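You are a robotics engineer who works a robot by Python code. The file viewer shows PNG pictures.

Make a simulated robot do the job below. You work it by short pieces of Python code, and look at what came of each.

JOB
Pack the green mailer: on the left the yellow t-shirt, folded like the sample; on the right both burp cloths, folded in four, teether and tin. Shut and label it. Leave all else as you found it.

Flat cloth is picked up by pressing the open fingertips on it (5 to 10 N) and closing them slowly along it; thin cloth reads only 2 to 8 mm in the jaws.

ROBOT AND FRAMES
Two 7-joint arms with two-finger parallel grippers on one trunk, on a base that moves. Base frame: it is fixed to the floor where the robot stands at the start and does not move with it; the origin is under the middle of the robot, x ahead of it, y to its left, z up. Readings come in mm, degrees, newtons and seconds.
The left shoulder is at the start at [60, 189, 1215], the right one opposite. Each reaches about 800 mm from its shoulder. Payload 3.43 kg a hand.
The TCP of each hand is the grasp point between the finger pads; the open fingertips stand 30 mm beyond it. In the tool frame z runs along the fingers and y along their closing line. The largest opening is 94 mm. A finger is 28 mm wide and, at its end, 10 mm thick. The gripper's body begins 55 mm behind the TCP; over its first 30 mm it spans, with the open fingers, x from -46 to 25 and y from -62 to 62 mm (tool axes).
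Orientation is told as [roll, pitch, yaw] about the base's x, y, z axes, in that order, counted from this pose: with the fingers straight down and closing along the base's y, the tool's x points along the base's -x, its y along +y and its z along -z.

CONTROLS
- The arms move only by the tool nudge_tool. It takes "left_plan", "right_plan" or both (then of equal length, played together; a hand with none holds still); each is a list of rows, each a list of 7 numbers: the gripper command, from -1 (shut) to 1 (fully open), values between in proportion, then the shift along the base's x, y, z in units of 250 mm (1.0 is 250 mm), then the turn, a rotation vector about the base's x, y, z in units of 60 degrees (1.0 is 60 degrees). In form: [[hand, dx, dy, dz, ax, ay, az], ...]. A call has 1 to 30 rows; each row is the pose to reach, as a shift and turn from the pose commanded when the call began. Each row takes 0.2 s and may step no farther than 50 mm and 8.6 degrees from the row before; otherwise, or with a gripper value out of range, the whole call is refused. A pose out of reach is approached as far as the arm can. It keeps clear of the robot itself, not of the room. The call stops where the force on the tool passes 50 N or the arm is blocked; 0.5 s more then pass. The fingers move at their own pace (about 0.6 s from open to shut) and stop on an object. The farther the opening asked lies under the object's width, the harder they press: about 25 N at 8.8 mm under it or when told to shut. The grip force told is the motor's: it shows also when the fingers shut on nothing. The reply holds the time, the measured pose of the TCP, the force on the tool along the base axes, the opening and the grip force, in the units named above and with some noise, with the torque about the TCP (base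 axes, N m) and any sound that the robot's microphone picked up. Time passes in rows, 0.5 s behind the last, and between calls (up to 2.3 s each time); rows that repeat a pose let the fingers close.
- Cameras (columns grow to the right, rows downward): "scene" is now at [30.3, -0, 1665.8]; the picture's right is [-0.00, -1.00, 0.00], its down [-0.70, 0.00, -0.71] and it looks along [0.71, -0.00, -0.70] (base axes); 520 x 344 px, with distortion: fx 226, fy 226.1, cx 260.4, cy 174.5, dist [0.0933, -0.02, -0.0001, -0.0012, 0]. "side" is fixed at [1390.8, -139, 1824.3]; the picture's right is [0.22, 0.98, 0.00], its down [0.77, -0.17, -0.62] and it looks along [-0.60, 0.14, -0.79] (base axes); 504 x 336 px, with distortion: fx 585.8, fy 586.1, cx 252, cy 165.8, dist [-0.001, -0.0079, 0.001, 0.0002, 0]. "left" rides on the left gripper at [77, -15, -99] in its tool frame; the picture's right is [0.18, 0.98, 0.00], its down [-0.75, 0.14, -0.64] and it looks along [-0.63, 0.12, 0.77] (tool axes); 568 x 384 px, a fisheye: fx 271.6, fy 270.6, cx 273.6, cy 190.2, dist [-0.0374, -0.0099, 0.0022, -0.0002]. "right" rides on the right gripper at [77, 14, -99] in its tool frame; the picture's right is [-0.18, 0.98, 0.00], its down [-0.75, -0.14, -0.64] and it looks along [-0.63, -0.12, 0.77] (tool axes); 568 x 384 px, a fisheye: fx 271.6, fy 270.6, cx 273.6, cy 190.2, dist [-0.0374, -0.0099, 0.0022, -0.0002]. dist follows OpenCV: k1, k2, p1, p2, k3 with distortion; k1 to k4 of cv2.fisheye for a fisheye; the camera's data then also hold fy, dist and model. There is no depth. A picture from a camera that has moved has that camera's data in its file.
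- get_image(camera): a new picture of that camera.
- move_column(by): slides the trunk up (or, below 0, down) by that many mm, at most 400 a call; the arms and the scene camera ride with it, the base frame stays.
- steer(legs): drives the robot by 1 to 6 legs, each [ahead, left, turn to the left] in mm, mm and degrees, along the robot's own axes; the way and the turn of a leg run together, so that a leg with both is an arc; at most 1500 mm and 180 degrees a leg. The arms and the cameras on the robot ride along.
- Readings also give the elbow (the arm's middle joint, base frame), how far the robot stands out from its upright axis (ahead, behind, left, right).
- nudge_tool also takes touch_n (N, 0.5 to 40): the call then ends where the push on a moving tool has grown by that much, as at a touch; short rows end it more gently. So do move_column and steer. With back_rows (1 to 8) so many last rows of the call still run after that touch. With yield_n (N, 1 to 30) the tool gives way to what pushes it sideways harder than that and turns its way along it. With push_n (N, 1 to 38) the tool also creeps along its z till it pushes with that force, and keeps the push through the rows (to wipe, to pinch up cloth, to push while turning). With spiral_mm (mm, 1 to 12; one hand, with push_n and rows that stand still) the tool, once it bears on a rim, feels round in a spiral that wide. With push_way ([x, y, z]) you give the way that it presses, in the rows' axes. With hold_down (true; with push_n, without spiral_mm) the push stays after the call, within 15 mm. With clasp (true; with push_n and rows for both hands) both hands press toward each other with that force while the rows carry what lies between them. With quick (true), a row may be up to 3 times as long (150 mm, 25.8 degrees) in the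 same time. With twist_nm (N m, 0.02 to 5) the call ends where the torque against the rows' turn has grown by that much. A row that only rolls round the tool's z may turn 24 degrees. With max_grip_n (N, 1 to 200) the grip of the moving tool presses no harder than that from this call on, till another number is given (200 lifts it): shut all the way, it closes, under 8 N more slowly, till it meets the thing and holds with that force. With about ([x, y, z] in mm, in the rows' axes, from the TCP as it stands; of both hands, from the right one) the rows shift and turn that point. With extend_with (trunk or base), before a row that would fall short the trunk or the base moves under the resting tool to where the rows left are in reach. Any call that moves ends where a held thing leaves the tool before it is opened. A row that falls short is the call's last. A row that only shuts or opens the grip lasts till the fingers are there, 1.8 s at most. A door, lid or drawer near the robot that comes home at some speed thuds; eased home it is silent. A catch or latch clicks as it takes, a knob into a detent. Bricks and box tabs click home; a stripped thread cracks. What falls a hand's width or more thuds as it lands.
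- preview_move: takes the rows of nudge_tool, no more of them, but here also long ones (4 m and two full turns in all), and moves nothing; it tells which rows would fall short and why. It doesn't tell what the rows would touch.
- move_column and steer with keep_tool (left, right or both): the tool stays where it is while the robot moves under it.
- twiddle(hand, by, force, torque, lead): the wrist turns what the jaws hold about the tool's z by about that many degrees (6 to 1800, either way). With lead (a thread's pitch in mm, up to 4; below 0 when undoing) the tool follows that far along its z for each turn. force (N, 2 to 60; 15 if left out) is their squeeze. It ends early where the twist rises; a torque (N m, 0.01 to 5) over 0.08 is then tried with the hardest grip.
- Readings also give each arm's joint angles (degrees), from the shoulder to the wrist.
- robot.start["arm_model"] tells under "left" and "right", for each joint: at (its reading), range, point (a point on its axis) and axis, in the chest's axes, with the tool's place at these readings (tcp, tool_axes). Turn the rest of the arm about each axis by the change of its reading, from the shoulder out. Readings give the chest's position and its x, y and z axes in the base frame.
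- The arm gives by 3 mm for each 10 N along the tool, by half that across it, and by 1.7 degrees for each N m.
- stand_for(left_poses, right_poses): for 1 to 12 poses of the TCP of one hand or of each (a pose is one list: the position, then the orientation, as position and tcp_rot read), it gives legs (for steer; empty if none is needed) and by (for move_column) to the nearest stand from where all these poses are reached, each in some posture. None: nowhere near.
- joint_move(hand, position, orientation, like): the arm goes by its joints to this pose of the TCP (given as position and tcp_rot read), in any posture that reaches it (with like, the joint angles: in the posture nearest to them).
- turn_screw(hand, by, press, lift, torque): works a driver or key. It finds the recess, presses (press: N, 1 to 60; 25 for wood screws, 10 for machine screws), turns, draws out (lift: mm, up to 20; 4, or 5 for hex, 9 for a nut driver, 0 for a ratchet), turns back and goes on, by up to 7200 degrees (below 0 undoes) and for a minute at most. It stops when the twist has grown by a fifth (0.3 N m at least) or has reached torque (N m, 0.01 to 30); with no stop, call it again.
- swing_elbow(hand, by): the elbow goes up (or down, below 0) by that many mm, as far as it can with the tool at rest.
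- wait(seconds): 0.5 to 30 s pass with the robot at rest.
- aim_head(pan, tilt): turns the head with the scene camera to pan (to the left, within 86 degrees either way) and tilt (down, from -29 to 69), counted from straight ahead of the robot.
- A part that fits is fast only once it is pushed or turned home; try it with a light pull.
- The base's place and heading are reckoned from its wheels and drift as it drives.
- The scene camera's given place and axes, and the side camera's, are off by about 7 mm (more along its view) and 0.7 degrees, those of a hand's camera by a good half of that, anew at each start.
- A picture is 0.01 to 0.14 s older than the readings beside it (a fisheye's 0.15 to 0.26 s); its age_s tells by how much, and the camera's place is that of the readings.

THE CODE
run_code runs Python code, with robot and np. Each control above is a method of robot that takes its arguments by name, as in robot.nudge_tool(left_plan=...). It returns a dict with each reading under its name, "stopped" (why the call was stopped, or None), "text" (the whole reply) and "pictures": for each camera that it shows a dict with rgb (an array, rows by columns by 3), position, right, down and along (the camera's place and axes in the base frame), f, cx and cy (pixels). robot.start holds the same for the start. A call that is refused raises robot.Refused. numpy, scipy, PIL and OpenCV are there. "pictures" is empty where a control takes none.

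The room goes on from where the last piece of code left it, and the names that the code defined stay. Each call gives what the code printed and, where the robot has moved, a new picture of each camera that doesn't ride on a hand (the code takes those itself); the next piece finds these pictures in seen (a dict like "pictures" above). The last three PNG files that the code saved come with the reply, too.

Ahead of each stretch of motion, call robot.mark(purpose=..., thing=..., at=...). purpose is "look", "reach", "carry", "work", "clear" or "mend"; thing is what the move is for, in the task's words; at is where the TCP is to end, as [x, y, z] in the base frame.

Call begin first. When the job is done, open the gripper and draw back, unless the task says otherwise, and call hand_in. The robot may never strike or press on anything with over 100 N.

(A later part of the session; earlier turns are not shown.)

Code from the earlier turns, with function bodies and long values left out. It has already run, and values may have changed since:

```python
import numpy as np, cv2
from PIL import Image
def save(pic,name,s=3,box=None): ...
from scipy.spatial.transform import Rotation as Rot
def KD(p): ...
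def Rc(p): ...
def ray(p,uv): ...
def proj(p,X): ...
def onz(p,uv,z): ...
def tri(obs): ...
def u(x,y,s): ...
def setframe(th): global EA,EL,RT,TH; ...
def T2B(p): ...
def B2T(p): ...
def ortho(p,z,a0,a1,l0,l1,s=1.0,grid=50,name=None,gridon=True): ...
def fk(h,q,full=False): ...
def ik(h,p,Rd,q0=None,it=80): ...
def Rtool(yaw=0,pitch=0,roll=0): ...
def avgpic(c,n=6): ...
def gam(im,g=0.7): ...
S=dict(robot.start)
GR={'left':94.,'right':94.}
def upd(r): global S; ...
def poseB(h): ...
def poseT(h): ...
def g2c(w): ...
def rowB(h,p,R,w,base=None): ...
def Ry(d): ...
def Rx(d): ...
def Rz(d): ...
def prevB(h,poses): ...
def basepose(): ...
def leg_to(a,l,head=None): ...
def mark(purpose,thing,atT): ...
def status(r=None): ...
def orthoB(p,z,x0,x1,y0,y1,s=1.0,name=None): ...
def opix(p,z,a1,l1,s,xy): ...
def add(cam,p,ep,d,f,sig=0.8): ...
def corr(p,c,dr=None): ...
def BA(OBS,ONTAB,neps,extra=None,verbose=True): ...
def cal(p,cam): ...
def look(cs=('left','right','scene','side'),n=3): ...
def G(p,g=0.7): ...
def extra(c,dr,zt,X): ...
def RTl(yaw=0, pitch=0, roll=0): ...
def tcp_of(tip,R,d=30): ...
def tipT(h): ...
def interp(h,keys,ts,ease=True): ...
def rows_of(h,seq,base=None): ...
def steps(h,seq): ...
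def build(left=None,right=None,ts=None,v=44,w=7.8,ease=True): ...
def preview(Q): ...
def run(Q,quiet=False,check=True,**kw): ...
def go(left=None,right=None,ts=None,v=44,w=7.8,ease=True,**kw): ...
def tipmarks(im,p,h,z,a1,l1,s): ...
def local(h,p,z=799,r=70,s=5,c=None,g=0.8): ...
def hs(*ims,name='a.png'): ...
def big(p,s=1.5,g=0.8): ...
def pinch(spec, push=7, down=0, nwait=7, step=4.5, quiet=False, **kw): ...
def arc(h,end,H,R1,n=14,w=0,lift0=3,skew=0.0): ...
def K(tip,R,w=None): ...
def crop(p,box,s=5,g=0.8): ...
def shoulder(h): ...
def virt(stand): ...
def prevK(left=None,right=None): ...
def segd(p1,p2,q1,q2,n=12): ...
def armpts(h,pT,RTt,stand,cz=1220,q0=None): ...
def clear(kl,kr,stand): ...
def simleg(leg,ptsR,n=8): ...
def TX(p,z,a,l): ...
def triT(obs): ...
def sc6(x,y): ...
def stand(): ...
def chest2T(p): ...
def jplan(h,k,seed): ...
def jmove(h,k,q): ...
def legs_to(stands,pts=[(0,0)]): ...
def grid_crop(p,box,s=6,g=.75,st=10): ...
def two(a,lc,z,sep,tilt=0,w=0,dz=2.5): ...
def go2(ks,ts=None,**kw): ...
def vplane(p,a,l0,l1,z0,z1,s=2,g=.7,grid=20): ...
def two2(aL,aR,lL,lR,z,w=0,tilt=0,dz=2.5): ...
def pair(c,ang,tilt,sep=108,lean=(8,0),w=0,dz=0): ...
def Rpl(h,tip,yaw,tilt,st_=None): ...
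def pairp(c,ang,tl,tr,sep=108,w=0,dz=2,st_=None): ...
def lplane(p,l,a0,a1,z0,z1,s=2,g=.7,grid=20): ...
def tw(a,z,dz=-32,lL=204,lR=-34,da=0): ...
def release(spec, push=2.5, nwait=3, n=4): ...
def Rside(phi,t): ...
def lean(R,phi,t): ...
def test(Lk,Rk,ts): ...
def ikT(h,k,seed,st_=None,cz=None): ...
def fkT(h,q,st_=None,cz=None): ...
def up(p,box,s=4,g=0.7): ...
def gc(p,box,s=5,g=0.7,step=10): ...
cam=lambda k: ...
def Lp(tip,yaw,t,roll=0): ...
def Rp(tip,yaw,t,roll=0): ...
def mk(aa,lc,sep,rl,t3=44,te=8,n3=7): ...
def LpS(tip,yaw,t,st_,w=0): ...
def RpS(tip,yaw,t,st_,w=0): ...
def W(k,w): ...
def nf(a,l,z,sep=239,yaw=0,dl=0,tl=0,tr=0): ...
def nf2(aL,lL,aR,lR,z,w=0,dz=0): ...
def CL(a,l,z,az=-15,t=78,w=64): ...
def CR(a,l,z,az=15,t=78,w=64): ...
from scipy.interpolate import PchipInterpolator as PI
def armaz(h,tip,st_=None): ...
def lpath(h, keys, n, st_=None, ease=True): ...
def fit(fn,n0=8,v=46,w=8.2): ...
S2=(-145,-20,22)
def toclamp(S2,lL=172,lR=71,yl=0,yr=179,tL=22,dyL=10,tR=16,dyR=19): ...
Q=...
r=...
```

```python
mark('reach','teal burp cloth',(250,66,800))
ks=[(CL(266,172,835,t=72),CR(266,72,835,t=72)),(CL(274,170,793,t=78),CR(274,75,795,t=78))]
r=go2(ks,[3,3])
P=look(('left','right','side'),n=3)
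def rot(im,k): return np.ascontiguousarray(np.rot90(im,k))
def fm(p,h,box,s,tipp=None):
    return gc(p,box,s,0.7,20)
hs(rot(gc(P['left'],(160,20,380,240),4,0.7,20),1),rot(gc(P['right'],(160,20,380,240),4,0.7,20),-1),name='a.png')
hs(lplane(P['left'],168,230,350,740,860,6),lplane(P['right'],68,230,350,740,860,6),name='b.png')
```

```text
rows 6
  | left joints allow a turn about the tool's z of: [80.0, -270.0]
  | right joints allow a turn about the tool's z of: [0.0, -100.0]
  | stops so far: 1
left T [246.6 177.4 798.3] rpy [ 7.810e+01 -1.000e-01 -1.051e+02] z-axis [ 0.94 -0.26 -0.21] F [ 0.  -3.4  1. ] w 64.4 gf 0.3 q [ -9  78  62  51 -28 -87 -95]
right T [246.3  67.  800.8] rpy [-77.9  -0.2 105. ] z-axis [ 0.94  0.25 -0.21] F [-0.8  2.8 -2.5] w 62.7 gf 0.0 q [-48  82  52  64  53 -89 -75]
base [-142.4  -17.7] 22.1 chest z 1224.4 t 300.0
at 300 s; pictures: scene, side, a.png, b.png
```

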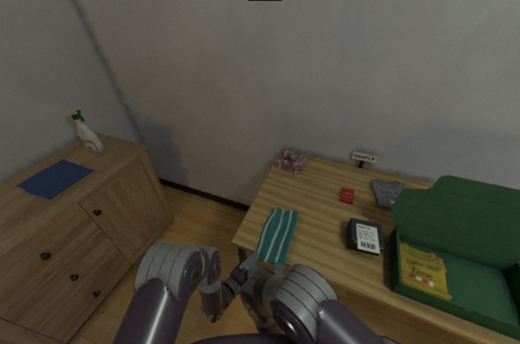

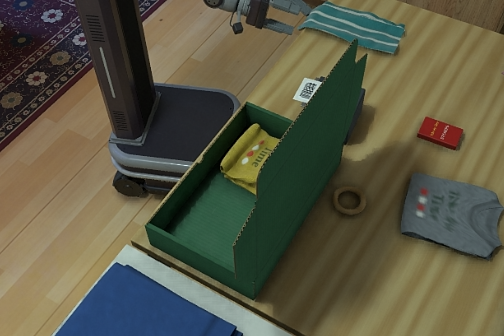

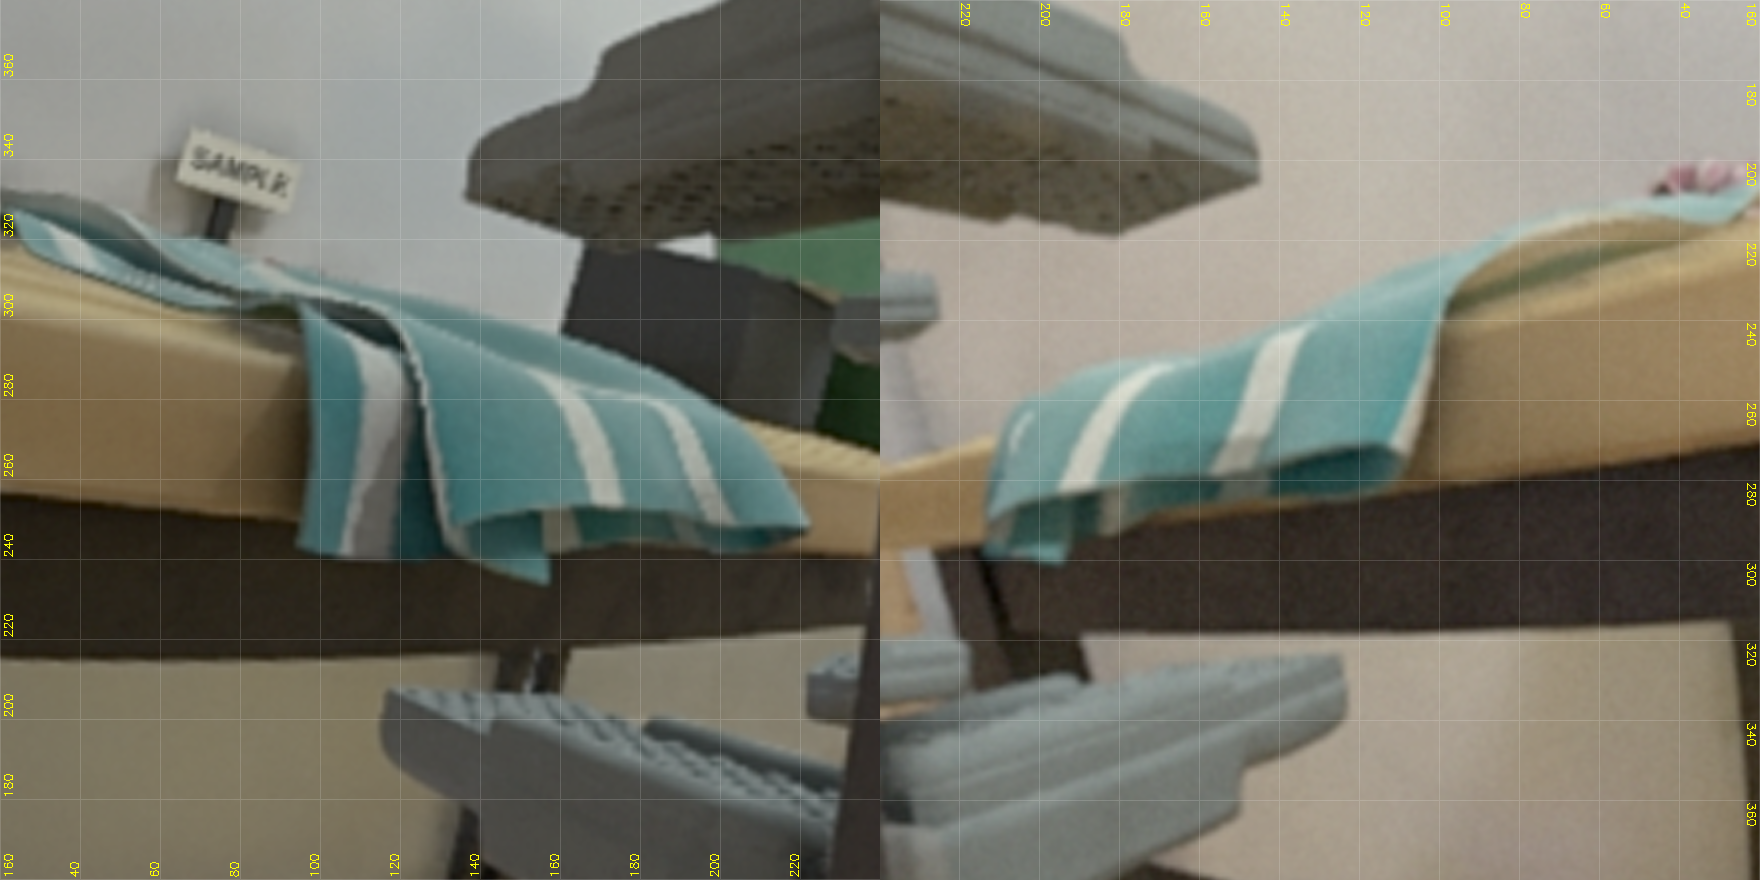

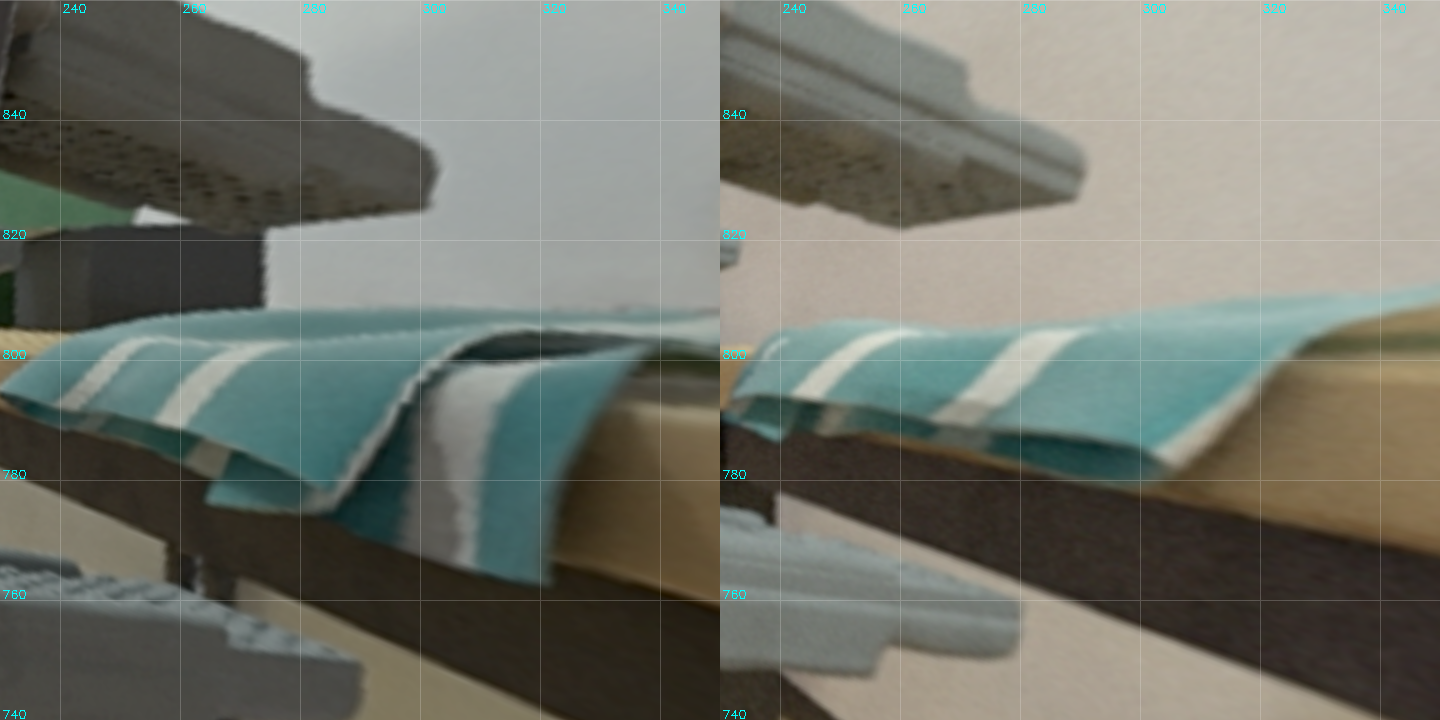

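```python
pl,pr=P['left'],P['right']
for n,o in [('hem corner',[(pl,(233.7,157.3)),(pr,(301,194))]),('F corner',[(pl,(248.5,222)),(pr,(274,110))]),('s5 top end',[(pl,(249,198)),(pr,(278,153))]),('s6 top end',[(pl,(253,172)),(pr,(283,191))]),('tuck fold',[(pl,(246,133)),(pr,(296,213.5))])]:
    print(n,triT(o))
# table edge: project candidate lines
def drawline(p,im,box,s,pts,col):
    uv=proj(p,T2B(np.array(pts,float))); q=((uv-[box[0],box[1]])*s).astype(np.int32); cv2.polylines(im,[q],False,col,1)
ims=[]
for p,k in ((pl,1),(pr,-1)):
    box=(180,0,360,260); im=gc(p,box,4,0.7,1000)
    for a,col in ((300,(255,0,0)),(310,(0,0,255))):
        for z in (798,770): drawline(p,im,box,4,[(a,l,z) for l in np.linspace(-200,297,60)],col)
        drawline(p,im,box,4,[(a,297,798),(a,297,770)],col)
    ims.append(rot(im,k))
Image.fromarray(np.vstack(ims)).save('a.png')
ps=look(('scene','side'),3)
hs(*[ortho(G(ps[c],0.7),798,260,360,-100,320,2,grid=20) for c in ('scene','side')],name='b.png')
```

```text
hem corner (array([287.4, 140.8, 771.1]), array([2.5, 2.5]))
F corner (array([287.7,  55.7, 784.1]), array([1., 1.]))
s5 top end (array([290.2,  92.3, 783.6]), array([2.6, 2.6]))
s6 top end (array([287.5, 130.3, 784.9]), array([2.3, 2.3]))
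tuck fold (array([286.7, 166. , 777.6]), array([1.6, 1.6]))
at 300 s; pictures: a.png, b.png
```

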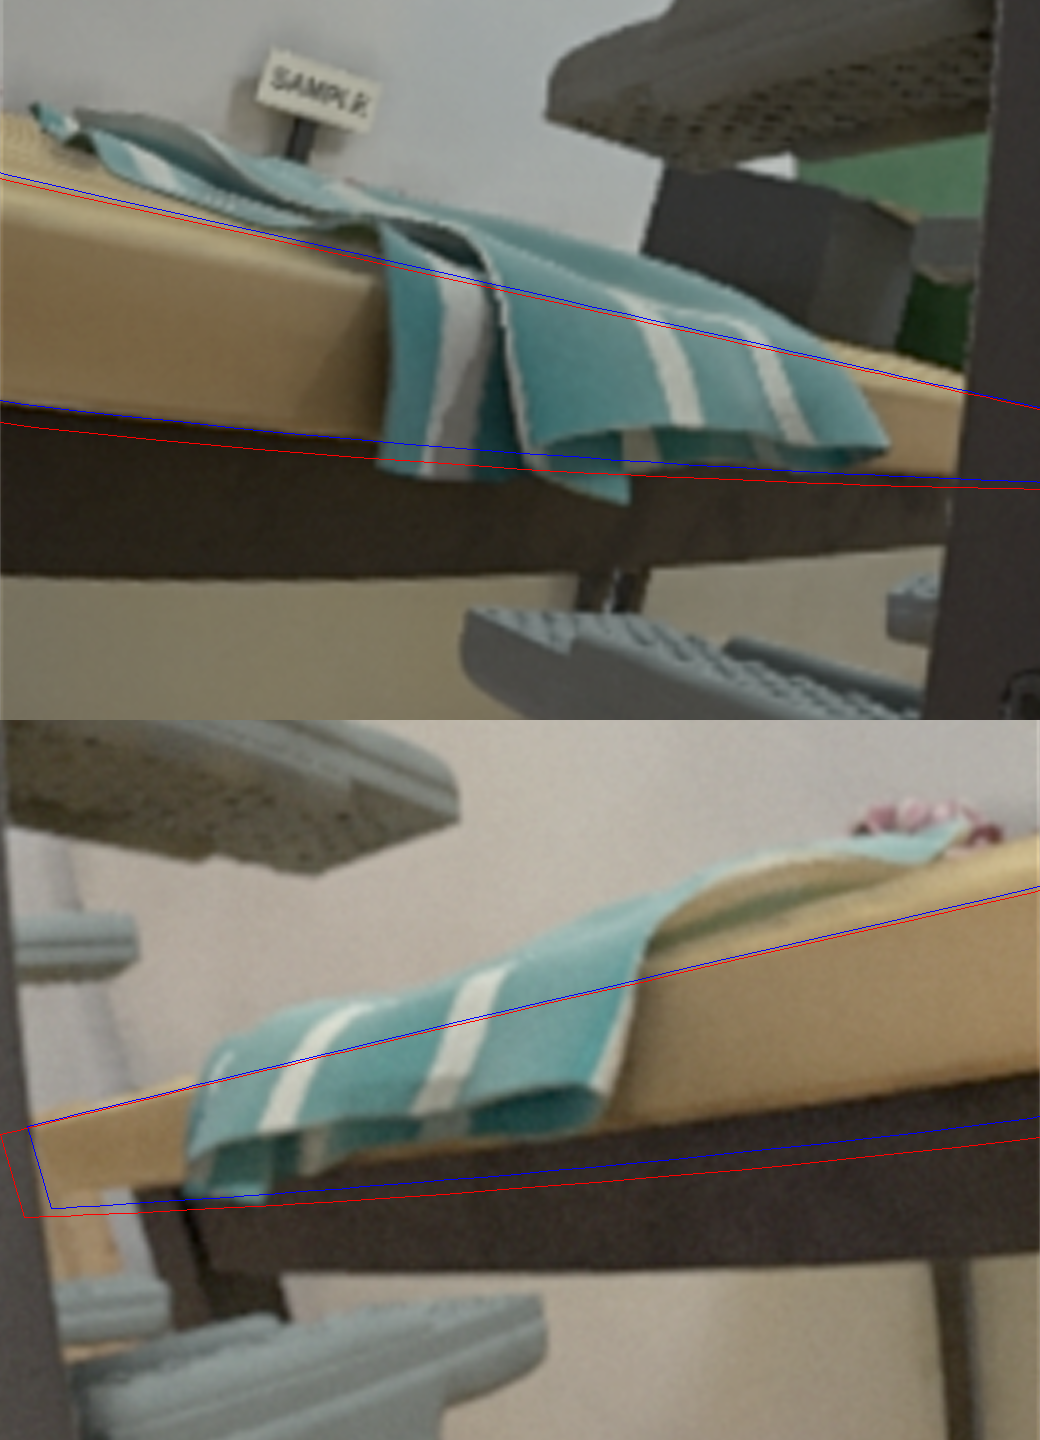

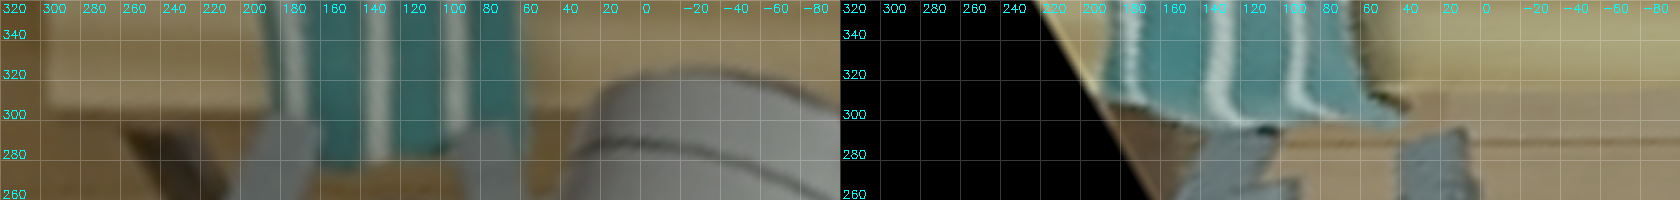

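```python
def scoop(h,l,a,z,w,t=78):
    az=-15 if h=='left' else 15; R=Rz(az)@RTl(-90 if h=='left' else 90,-t); u_=R[:,1]*np.sign(R[2,1])
    return K(np.array([a,l,z])+u_*w/2,R,w)
def scoopkeys(lL,lR,ae=309,z0=760):
    ks=[(ae-7,z0,62),(ae-7,769,52),(ae-12,779,40),(ae-14,788,28),(ae-8,795,17),(ae-7,799,0),(ae-7,799,0)]
    return [(scoop('left',lL,a,z,w),scoop('right',lR,a,z+4,w)) for a,z,w in ks]
ks=scoopkeys(160,75)
Q=build([k[0] for k in ks],[k[1] for k in ks],[4,2,2,2,2,2,2],ease=False); print(preview(Q),clear(*ks[-1],stand()))
mark('reach','teal burp cloth',ks[-1][0][0])
r=run(Q,touch_n=7)
P=look(('left','right'),n=3)
hs(rot(gc(P['left'],(180,20,360,240),4,0.7,1000),1),rot(gc(P['right'],(180,20,360,240),4,0.7,1000),-1),name='a.png')
```

```text
every row is in reach (0, 0, 146, (np.int64(4), np.int64(4)))
rows 16
STOPPED: stopped in row 8 (left hand): the force on the tool changed by as much as was asked; the commanded pose now lies on the row's line, as far along as the tool got
  | left joints allow a turn about the tool's z of: [80.0, -260.0]
  | right joints allow a turn about the tool's z of: [170.0, -90.0]
  | stops so far: 1
  | stopped in row 8 (left hand): the force on the tool changed by as much as was asked; the commanded pose now lies on the row's line, as far along as the tool got
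left T [276.2 165.9 801.3] rpy [  77.7    0.  -104.8] z-axis [ 0.94 -0.25 -0.21] F [-2.1 -3.9  2.7] w 39.9 gf 0.0 q [-13  78  59  49 -23 -84 -93]
right T [277.9  69.1 806. ] rpy [-78.    0.2 105.1] z-axis [ 0.94  0.25 -0.21] F [-0.9  3.  -2.6] w 40.0 gf 0.1 q [-40  81  51  64  45 -89 -79]
base [-142.4  -17.7] 22.1 chest z 1224.8 t 302.7
at 303 s; pictures: scene, side, a.png
```

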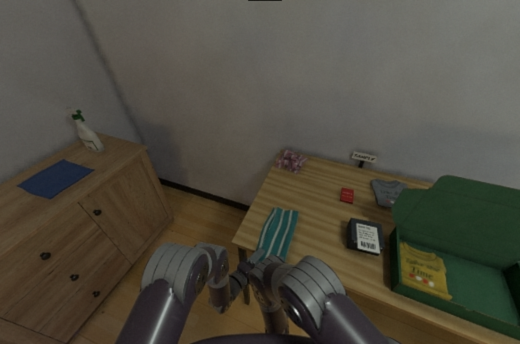

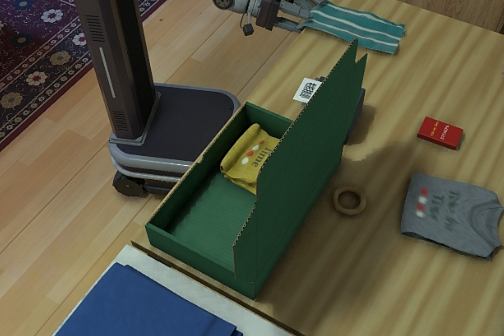

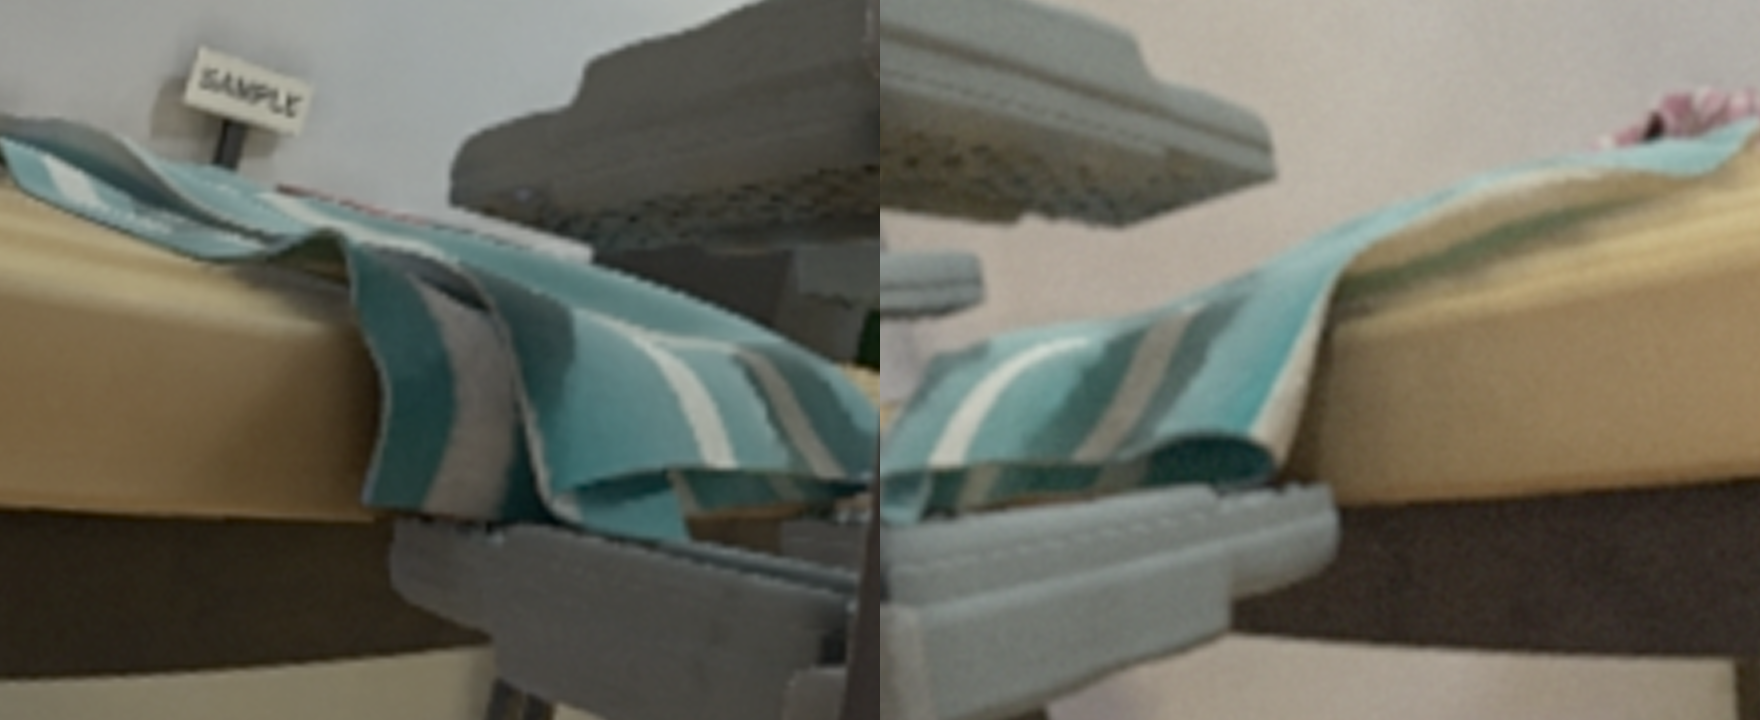

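```python
GR['left']=GR['right']=40
ks=[(294,781,36),(291,789,27),(296,795,17),(298,799,0),(298,799,0)]
ks=[(scoop('left',160,a,z,w),scoop('right',75,a+3,z+4,w)) for a,z,w in ks]
Q=build([k[0] for k in ks],[k[1] for k in ks],[2,2,2,2,2],ease=False)
r=run(Q,touch_n=9)
P=look(('left','right'),n=3)
hs(rot(gc(P['left'],(180,20,360,240),4,0.7,1000),1),rot(gc(P['right'],(180,20,360,240),4,0.7,1000),-1),name='a.png')
```

```text
rows 10
  | left joints allow a turn about the tool's z of: [80.0, -260.0]
  | right joints allow a turn about the tool's z of: [150.0, -100.0]
  | stops so far: 1
left T [271.2 167.7 806.5] rpy [  78.5    0.  -105.1] z-axis [ 0.95 -0.26 -0.2 ] F [-0.3 -4.2  4.7] w 3.6 gf 19.7 q [-12  77  60  50 -24 -85 -93]
right T [271.7  67.2 808.9] rpy [-7.800e+01 -1.000e-01  1.051e+02] z-axis [ 0.94  0.26 -0.21] F [-0.6  2.6 -1.7] w 2.9 gf 16.4 q [-41  80  52  64  46 -89 -78]
base [-142.4  -17.7] 22.1 chest z 1224.8 t 304.9
at 305 s; pictures: scene, side, a.png
```

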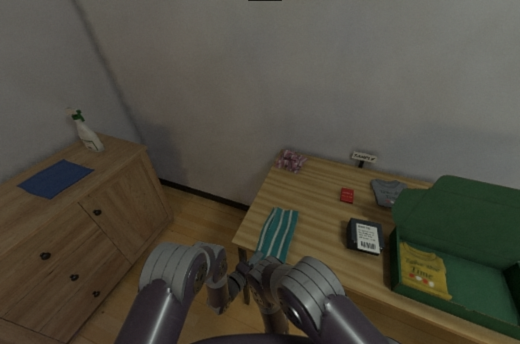

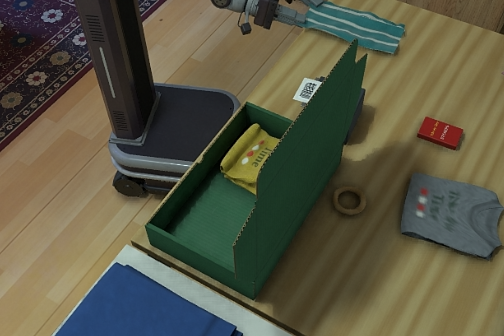

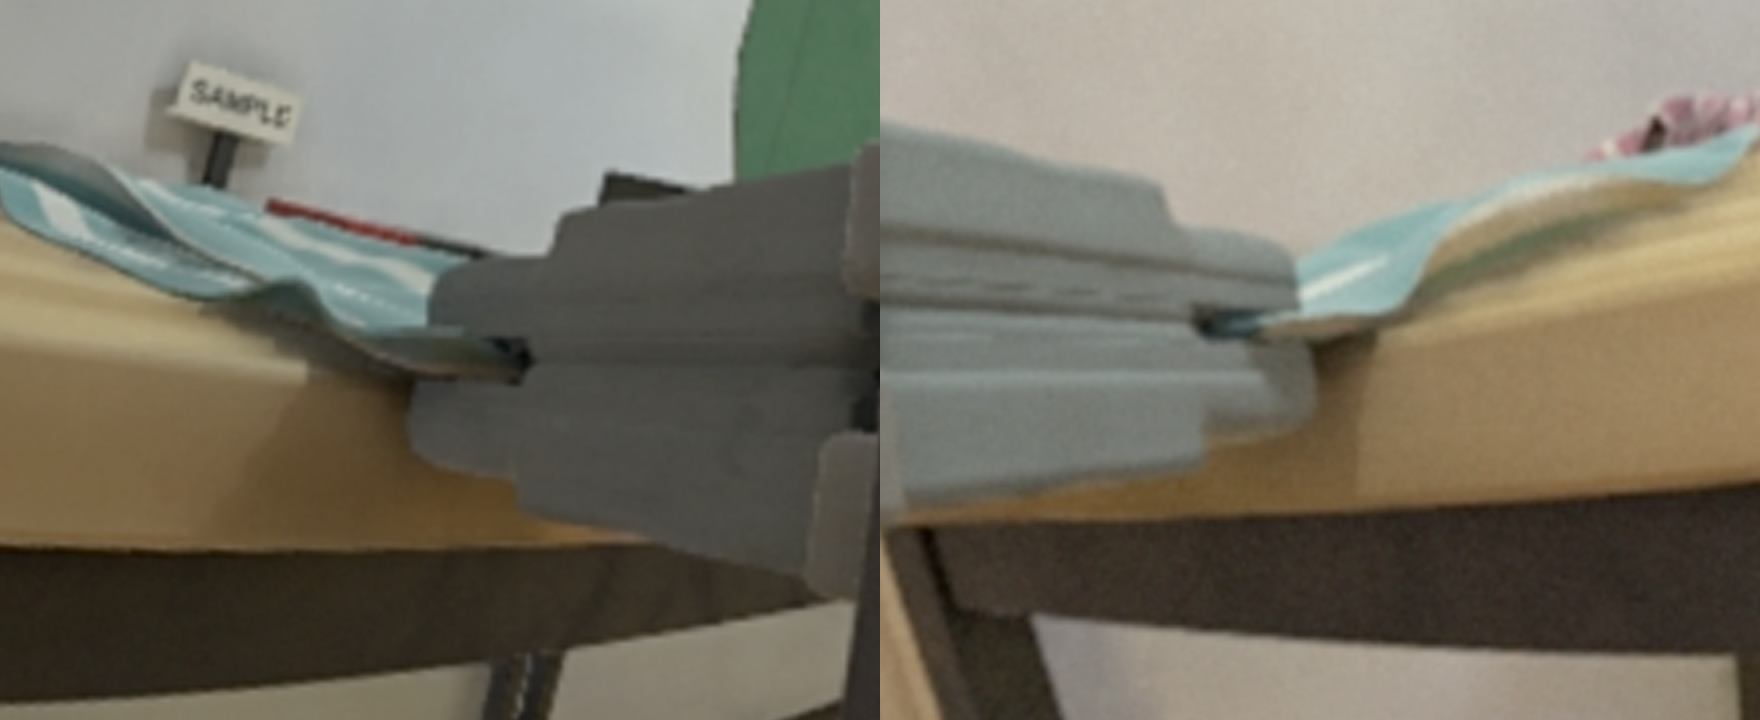

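```python
def HP(c,ang,t,sep=85,il=15,ir=10,w=0,dz=3):
    # both clamps on the short edge; c = middle of the tips, t = forward lean, il/ir = convergence
    M=Rz(ang); c=np.array(c,float)
    RL=M@Ry(-t)@Rx(-il)@RTl(-90); RR=M@Ry(-t)@Rx(ir)@RTl(90)
    return K(c+M@[0,sep/2,0],RL,w),K(c+M@[0,-sep/2,dz],RR,w)
print([np.degrees(Rot.from_matrix(a[1]@poseT(h)[1].T).magnitude()).round(1) for a,h in zip(HP((300,117,800),0,78,ir=15),('left','right'))],tipT('left'),tipT('right'))
SM=(30,-440,-12); f=virt(SM)
lift=[HP((306,117.5,850),0,72,ir=15),HP((325,117.5,970),4,58,ir=13),HP((325,118,1085),18,48),HP((319,118,1150),34,46)]
Q=build([k[0] for k in lift],[k[1] for k in lift],[3,3,3,3]); print(len(Q['left']),preview(Q)[:400],[clear(a,b,stand())[2] for a,b in lift])
lc=-593
lay=[HP((540,lc,1140),0,46),HP((566,lc,1060),0,46),HP((526,lc,1044),0,44),HP((424,lc,925),0,34),HP((525,lc,822),0,30),HP((540,lc,808),0,30),HP((562,lc,822),0,32),HP((540,lc,900),0,34)]
Q3=build([k[0] for k in lift]+[f(k[0]) for k in lay],[k[1] for k in lift]+[f(k[1]) for k in lay],v=60,w=15); print(len(Q3['left']),preview(Q3)[:500],[clear(a,b,SM)[2] for a,b in lay])
legs,tr=legs_to([SM],[(0,0),(470,-5),(488,-88)]); print(np.round(legs,1)); print(np.round(tr).reshape(len(tr),-1))
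```

```text
[np.float64(3.1), np.float64(3.0)] [299.63129856 160.01395285 800.51896197] [299.99084622  74.8614037  802.66265878]
13 every row is in reach [147, 143, 137, 137]
23 every row is in reach [137, 137, 137, 137, 137, 137, 137, 137]
[[ 136.6 -442.3  -34.1]]
[[-142.  -18.  295.  154.  343.   84.]
 [ -76. -112.  382.   -7.  419.  -83.]
 [ -25. -216.  444. -180.  469. -261.]
 [  11. -326.  480. -359.  493. -443.]
 [  30. -440.  489. -543.  489. -628.]]
at 305 s; pictures: scene, side
```

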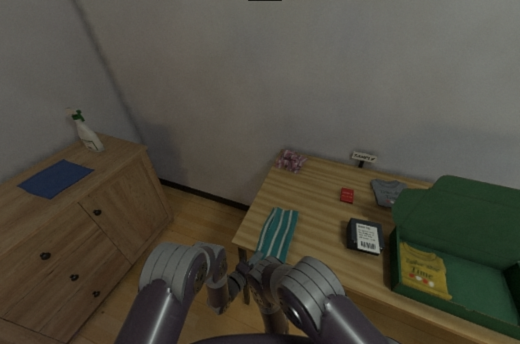

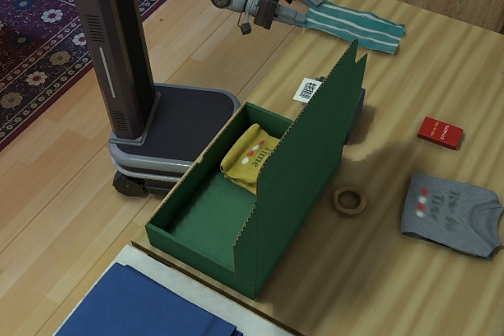

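```python
lift=[HP((306,117.5,850),0,72,ir=15),HP((325,117.5,970),4,58,ir=13),HP((325,118,1085),18,48),HP((319,118,1160),34,46)]
mark('carry','teal burp cloth',lift[-1][0][0])
r=go2(lift,[4,4,4,4])
P=look(n=2)
hs(P['left']['rgb'],P['right']['rgb'],name='a.png')
hs(crop(P['side'],(270,0,400,90),7,0.7),crop(P['scene'],(200,170,340,300),6,0.6),name='b.png')
```

```text
rows 16
  | left joints allow a turn about the tool's z of: [50.0, -320.0]
  | right joints allow a turn about the tool's z of: [210.0, -160.0]
  | stops so far: 1
left T [ 273.8  147.4 1179.2] rpy [ 46.6 -10.1 -67. ] z-axis [ 0.72  0.17 -0.68] F [ 0.4 -2.3  0. ] w 3.6 gf 19.1 q [ -35    5   17  122   68  -21 -124]
right T [ 329.5   66.1 1183. ] rpy [-46.3  -6.9 130.9] z-axis [ 0.49  0.54 -0.69] F [-1.7  2.4 -2. ] w 2.9 gf 16.3 q [ -5   5  11 129 -56 -18 -40]
base [-142.4  -17.7] 22.1 chest z 1224.7 t 308.6
at 310 s; pictures: scene, side, a.png, b.png
```

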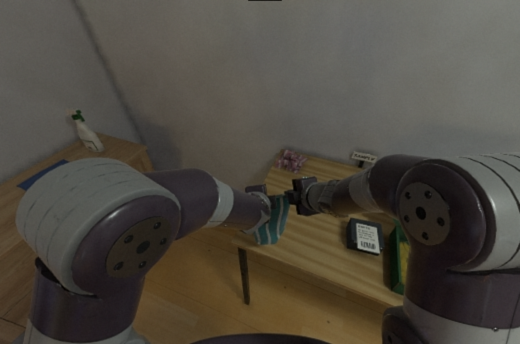

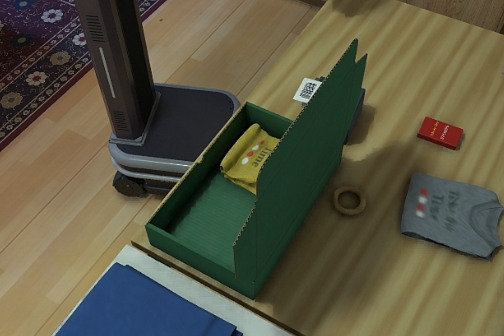

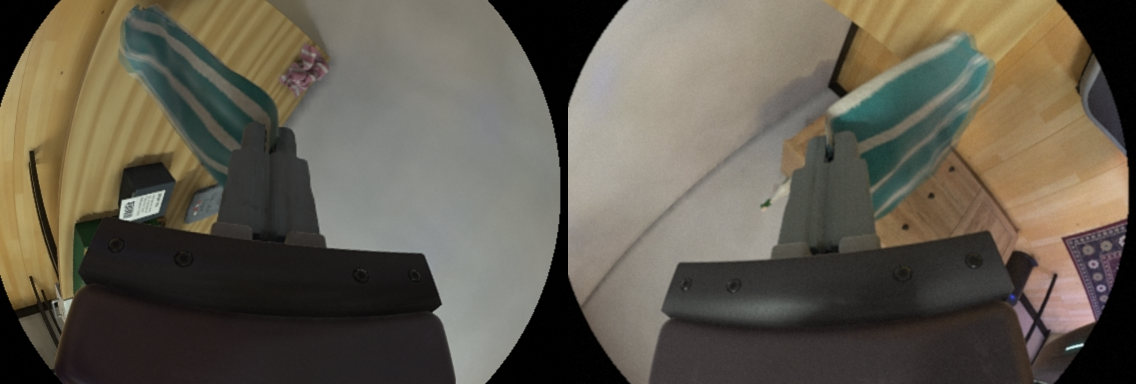

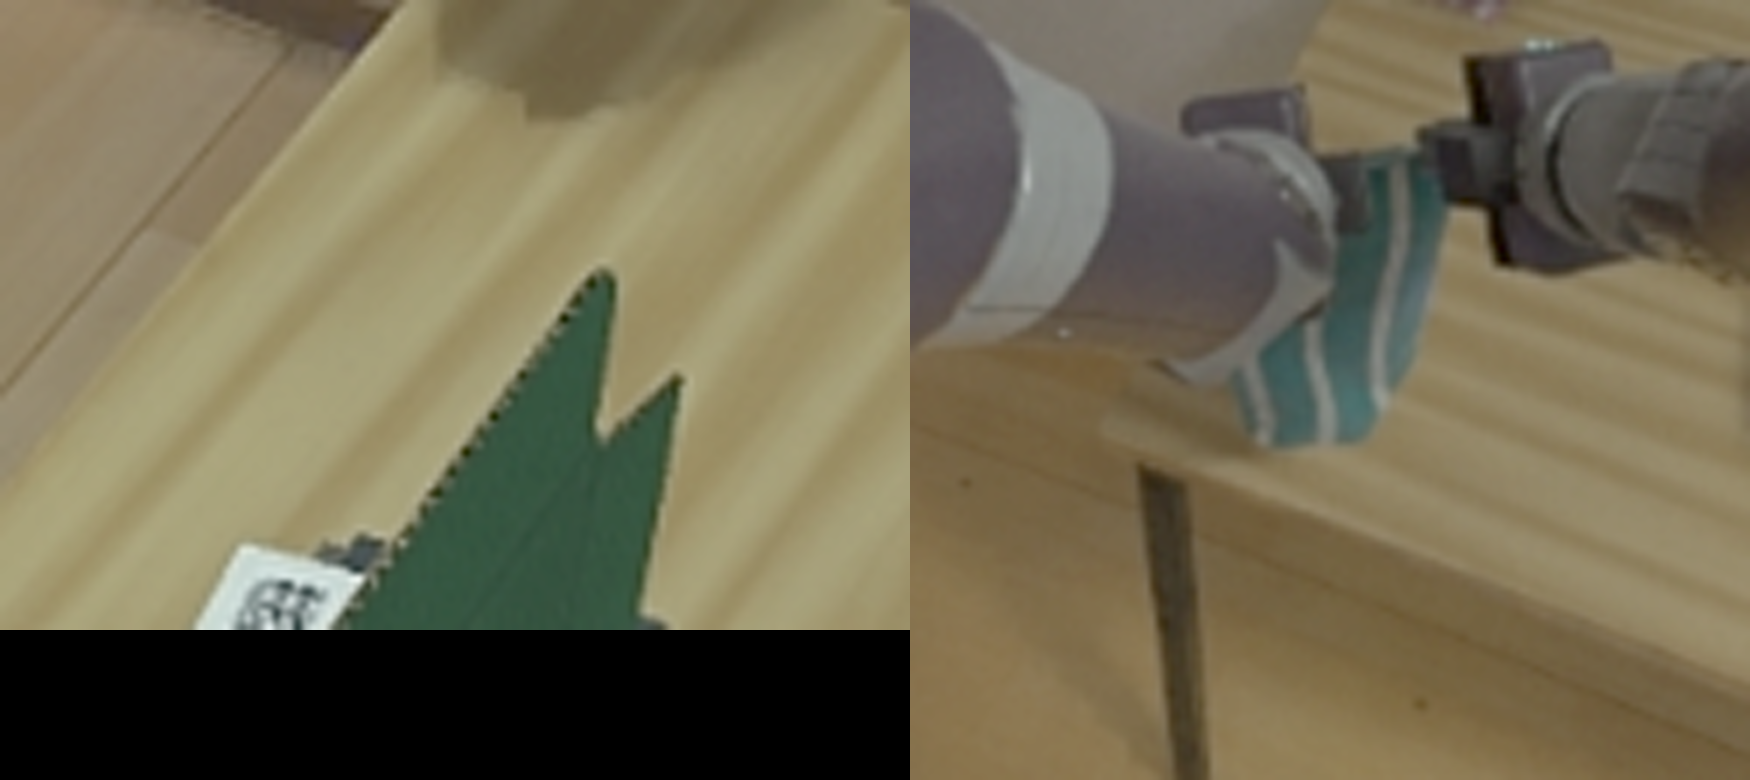

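```python
mark('carry','teal burp cloth',(468,-540,1180))
r=upd(robot.steer(legs=legs)); status(r)
P=look(n=2)
hs(P['left']['rgb'],P['right']['rgb'],name='a.png')
hs(crop(P['side'],(100,60,330,300),3.5,0.7),crop(P['scene'],(170,140,400,340),4,0.6),name='b.png')
hs(*[ortho(G(P[c],0.7),871,300,660,-780,-140,1.4,grid=20) for c in ('scene','side')],name='c.png')
```

```text
| stops so far: 1
left T [ 468.7 -538.  1179.2] rpy [  46.7  -10.1 -101.2] z-axis [ 0.69 -0.26 -0.68] F [-0.7 -2.   0.2] w 3.6 gf 19.7 q [ -35    5   17  122   68  -21 -124]
right T [ 468.5 -636.2 1182.8] rpy [-46.4  -6.8  96.7] z-axis [ 0.71  0.17 -0.68] F [ 0.   2.5 -2. ] w 2.9 gf 16.6 q [ -6   5  11 129 -56 -18 -40]
base [  32.2 -439.1] -12.2 chest z 1224.8 t 313.3
at 314 s; pictures: scene, side, a.png, b.png, c.png
```

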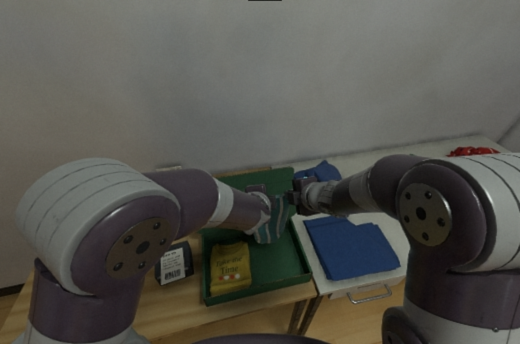

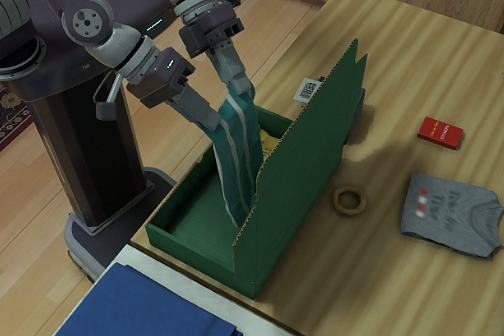

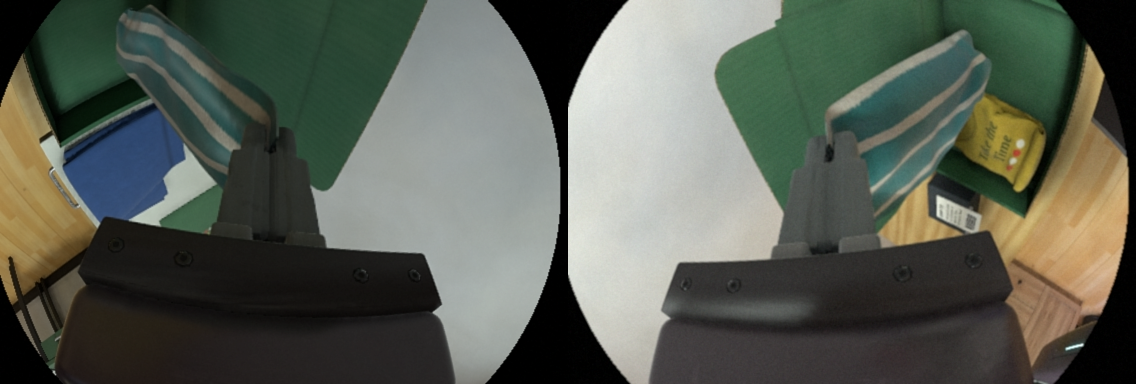

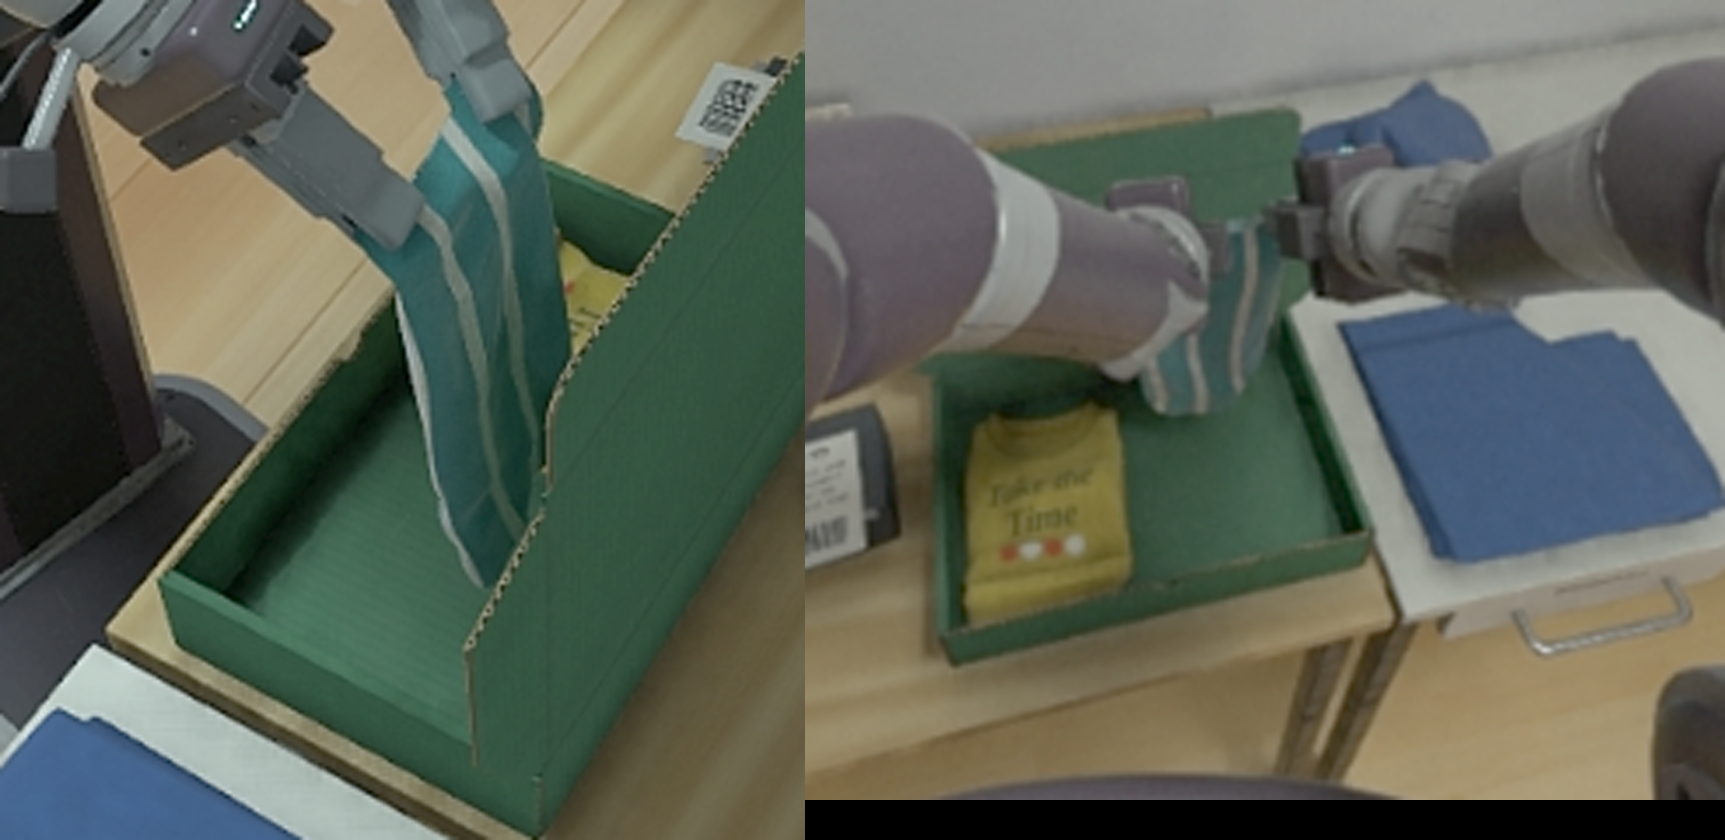

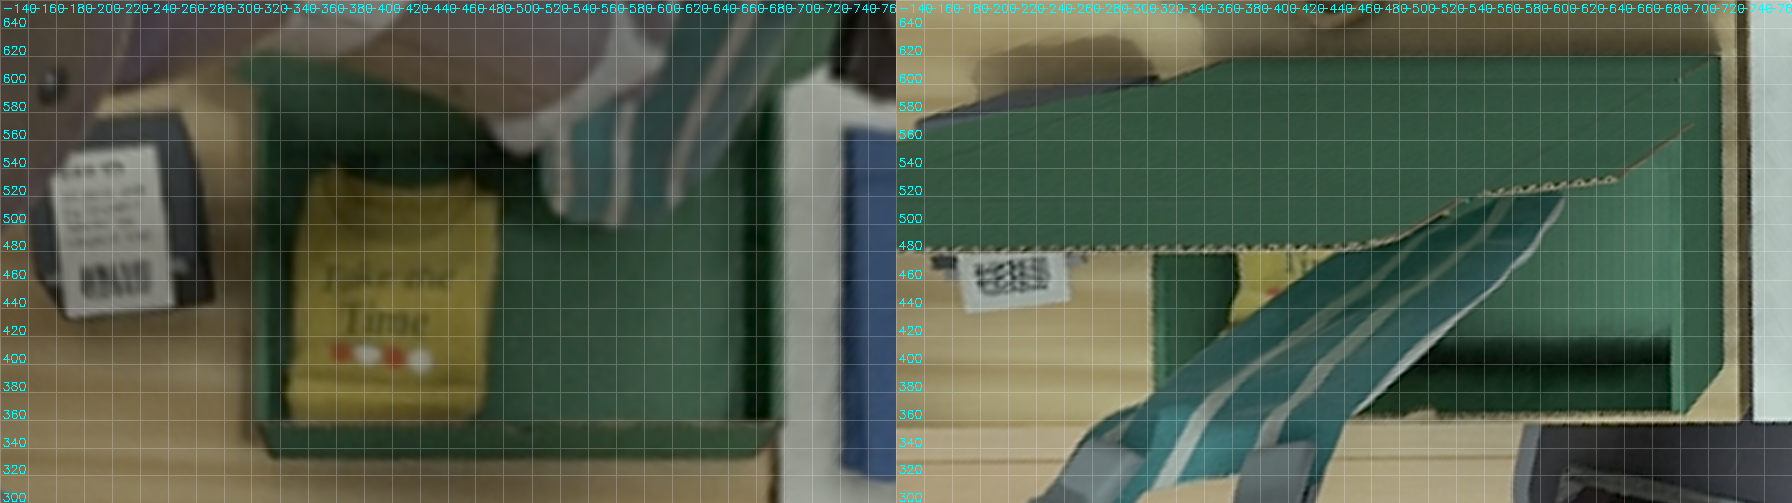

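```python
P=look(n=4)
hs(*[ortho(G(P[c],0.6),871,330,630,-720,-280,2,grid=20) for c in ('left','right')],name='a.png')
hs(ortho(G(P['scene'],0.6),871,330,630,-720,-280,2,grid=20),vplane(P['right'],592,-760,-260,800,1170,1.6,0.6),name='b.png')
hs(gc(P['left'],(100,0,290,190),4.5),gc(P['right'],(250,15,440,230),4),name='c.png')
```

```text
at 314 s; pictures: a.png, b.png, c.png
```

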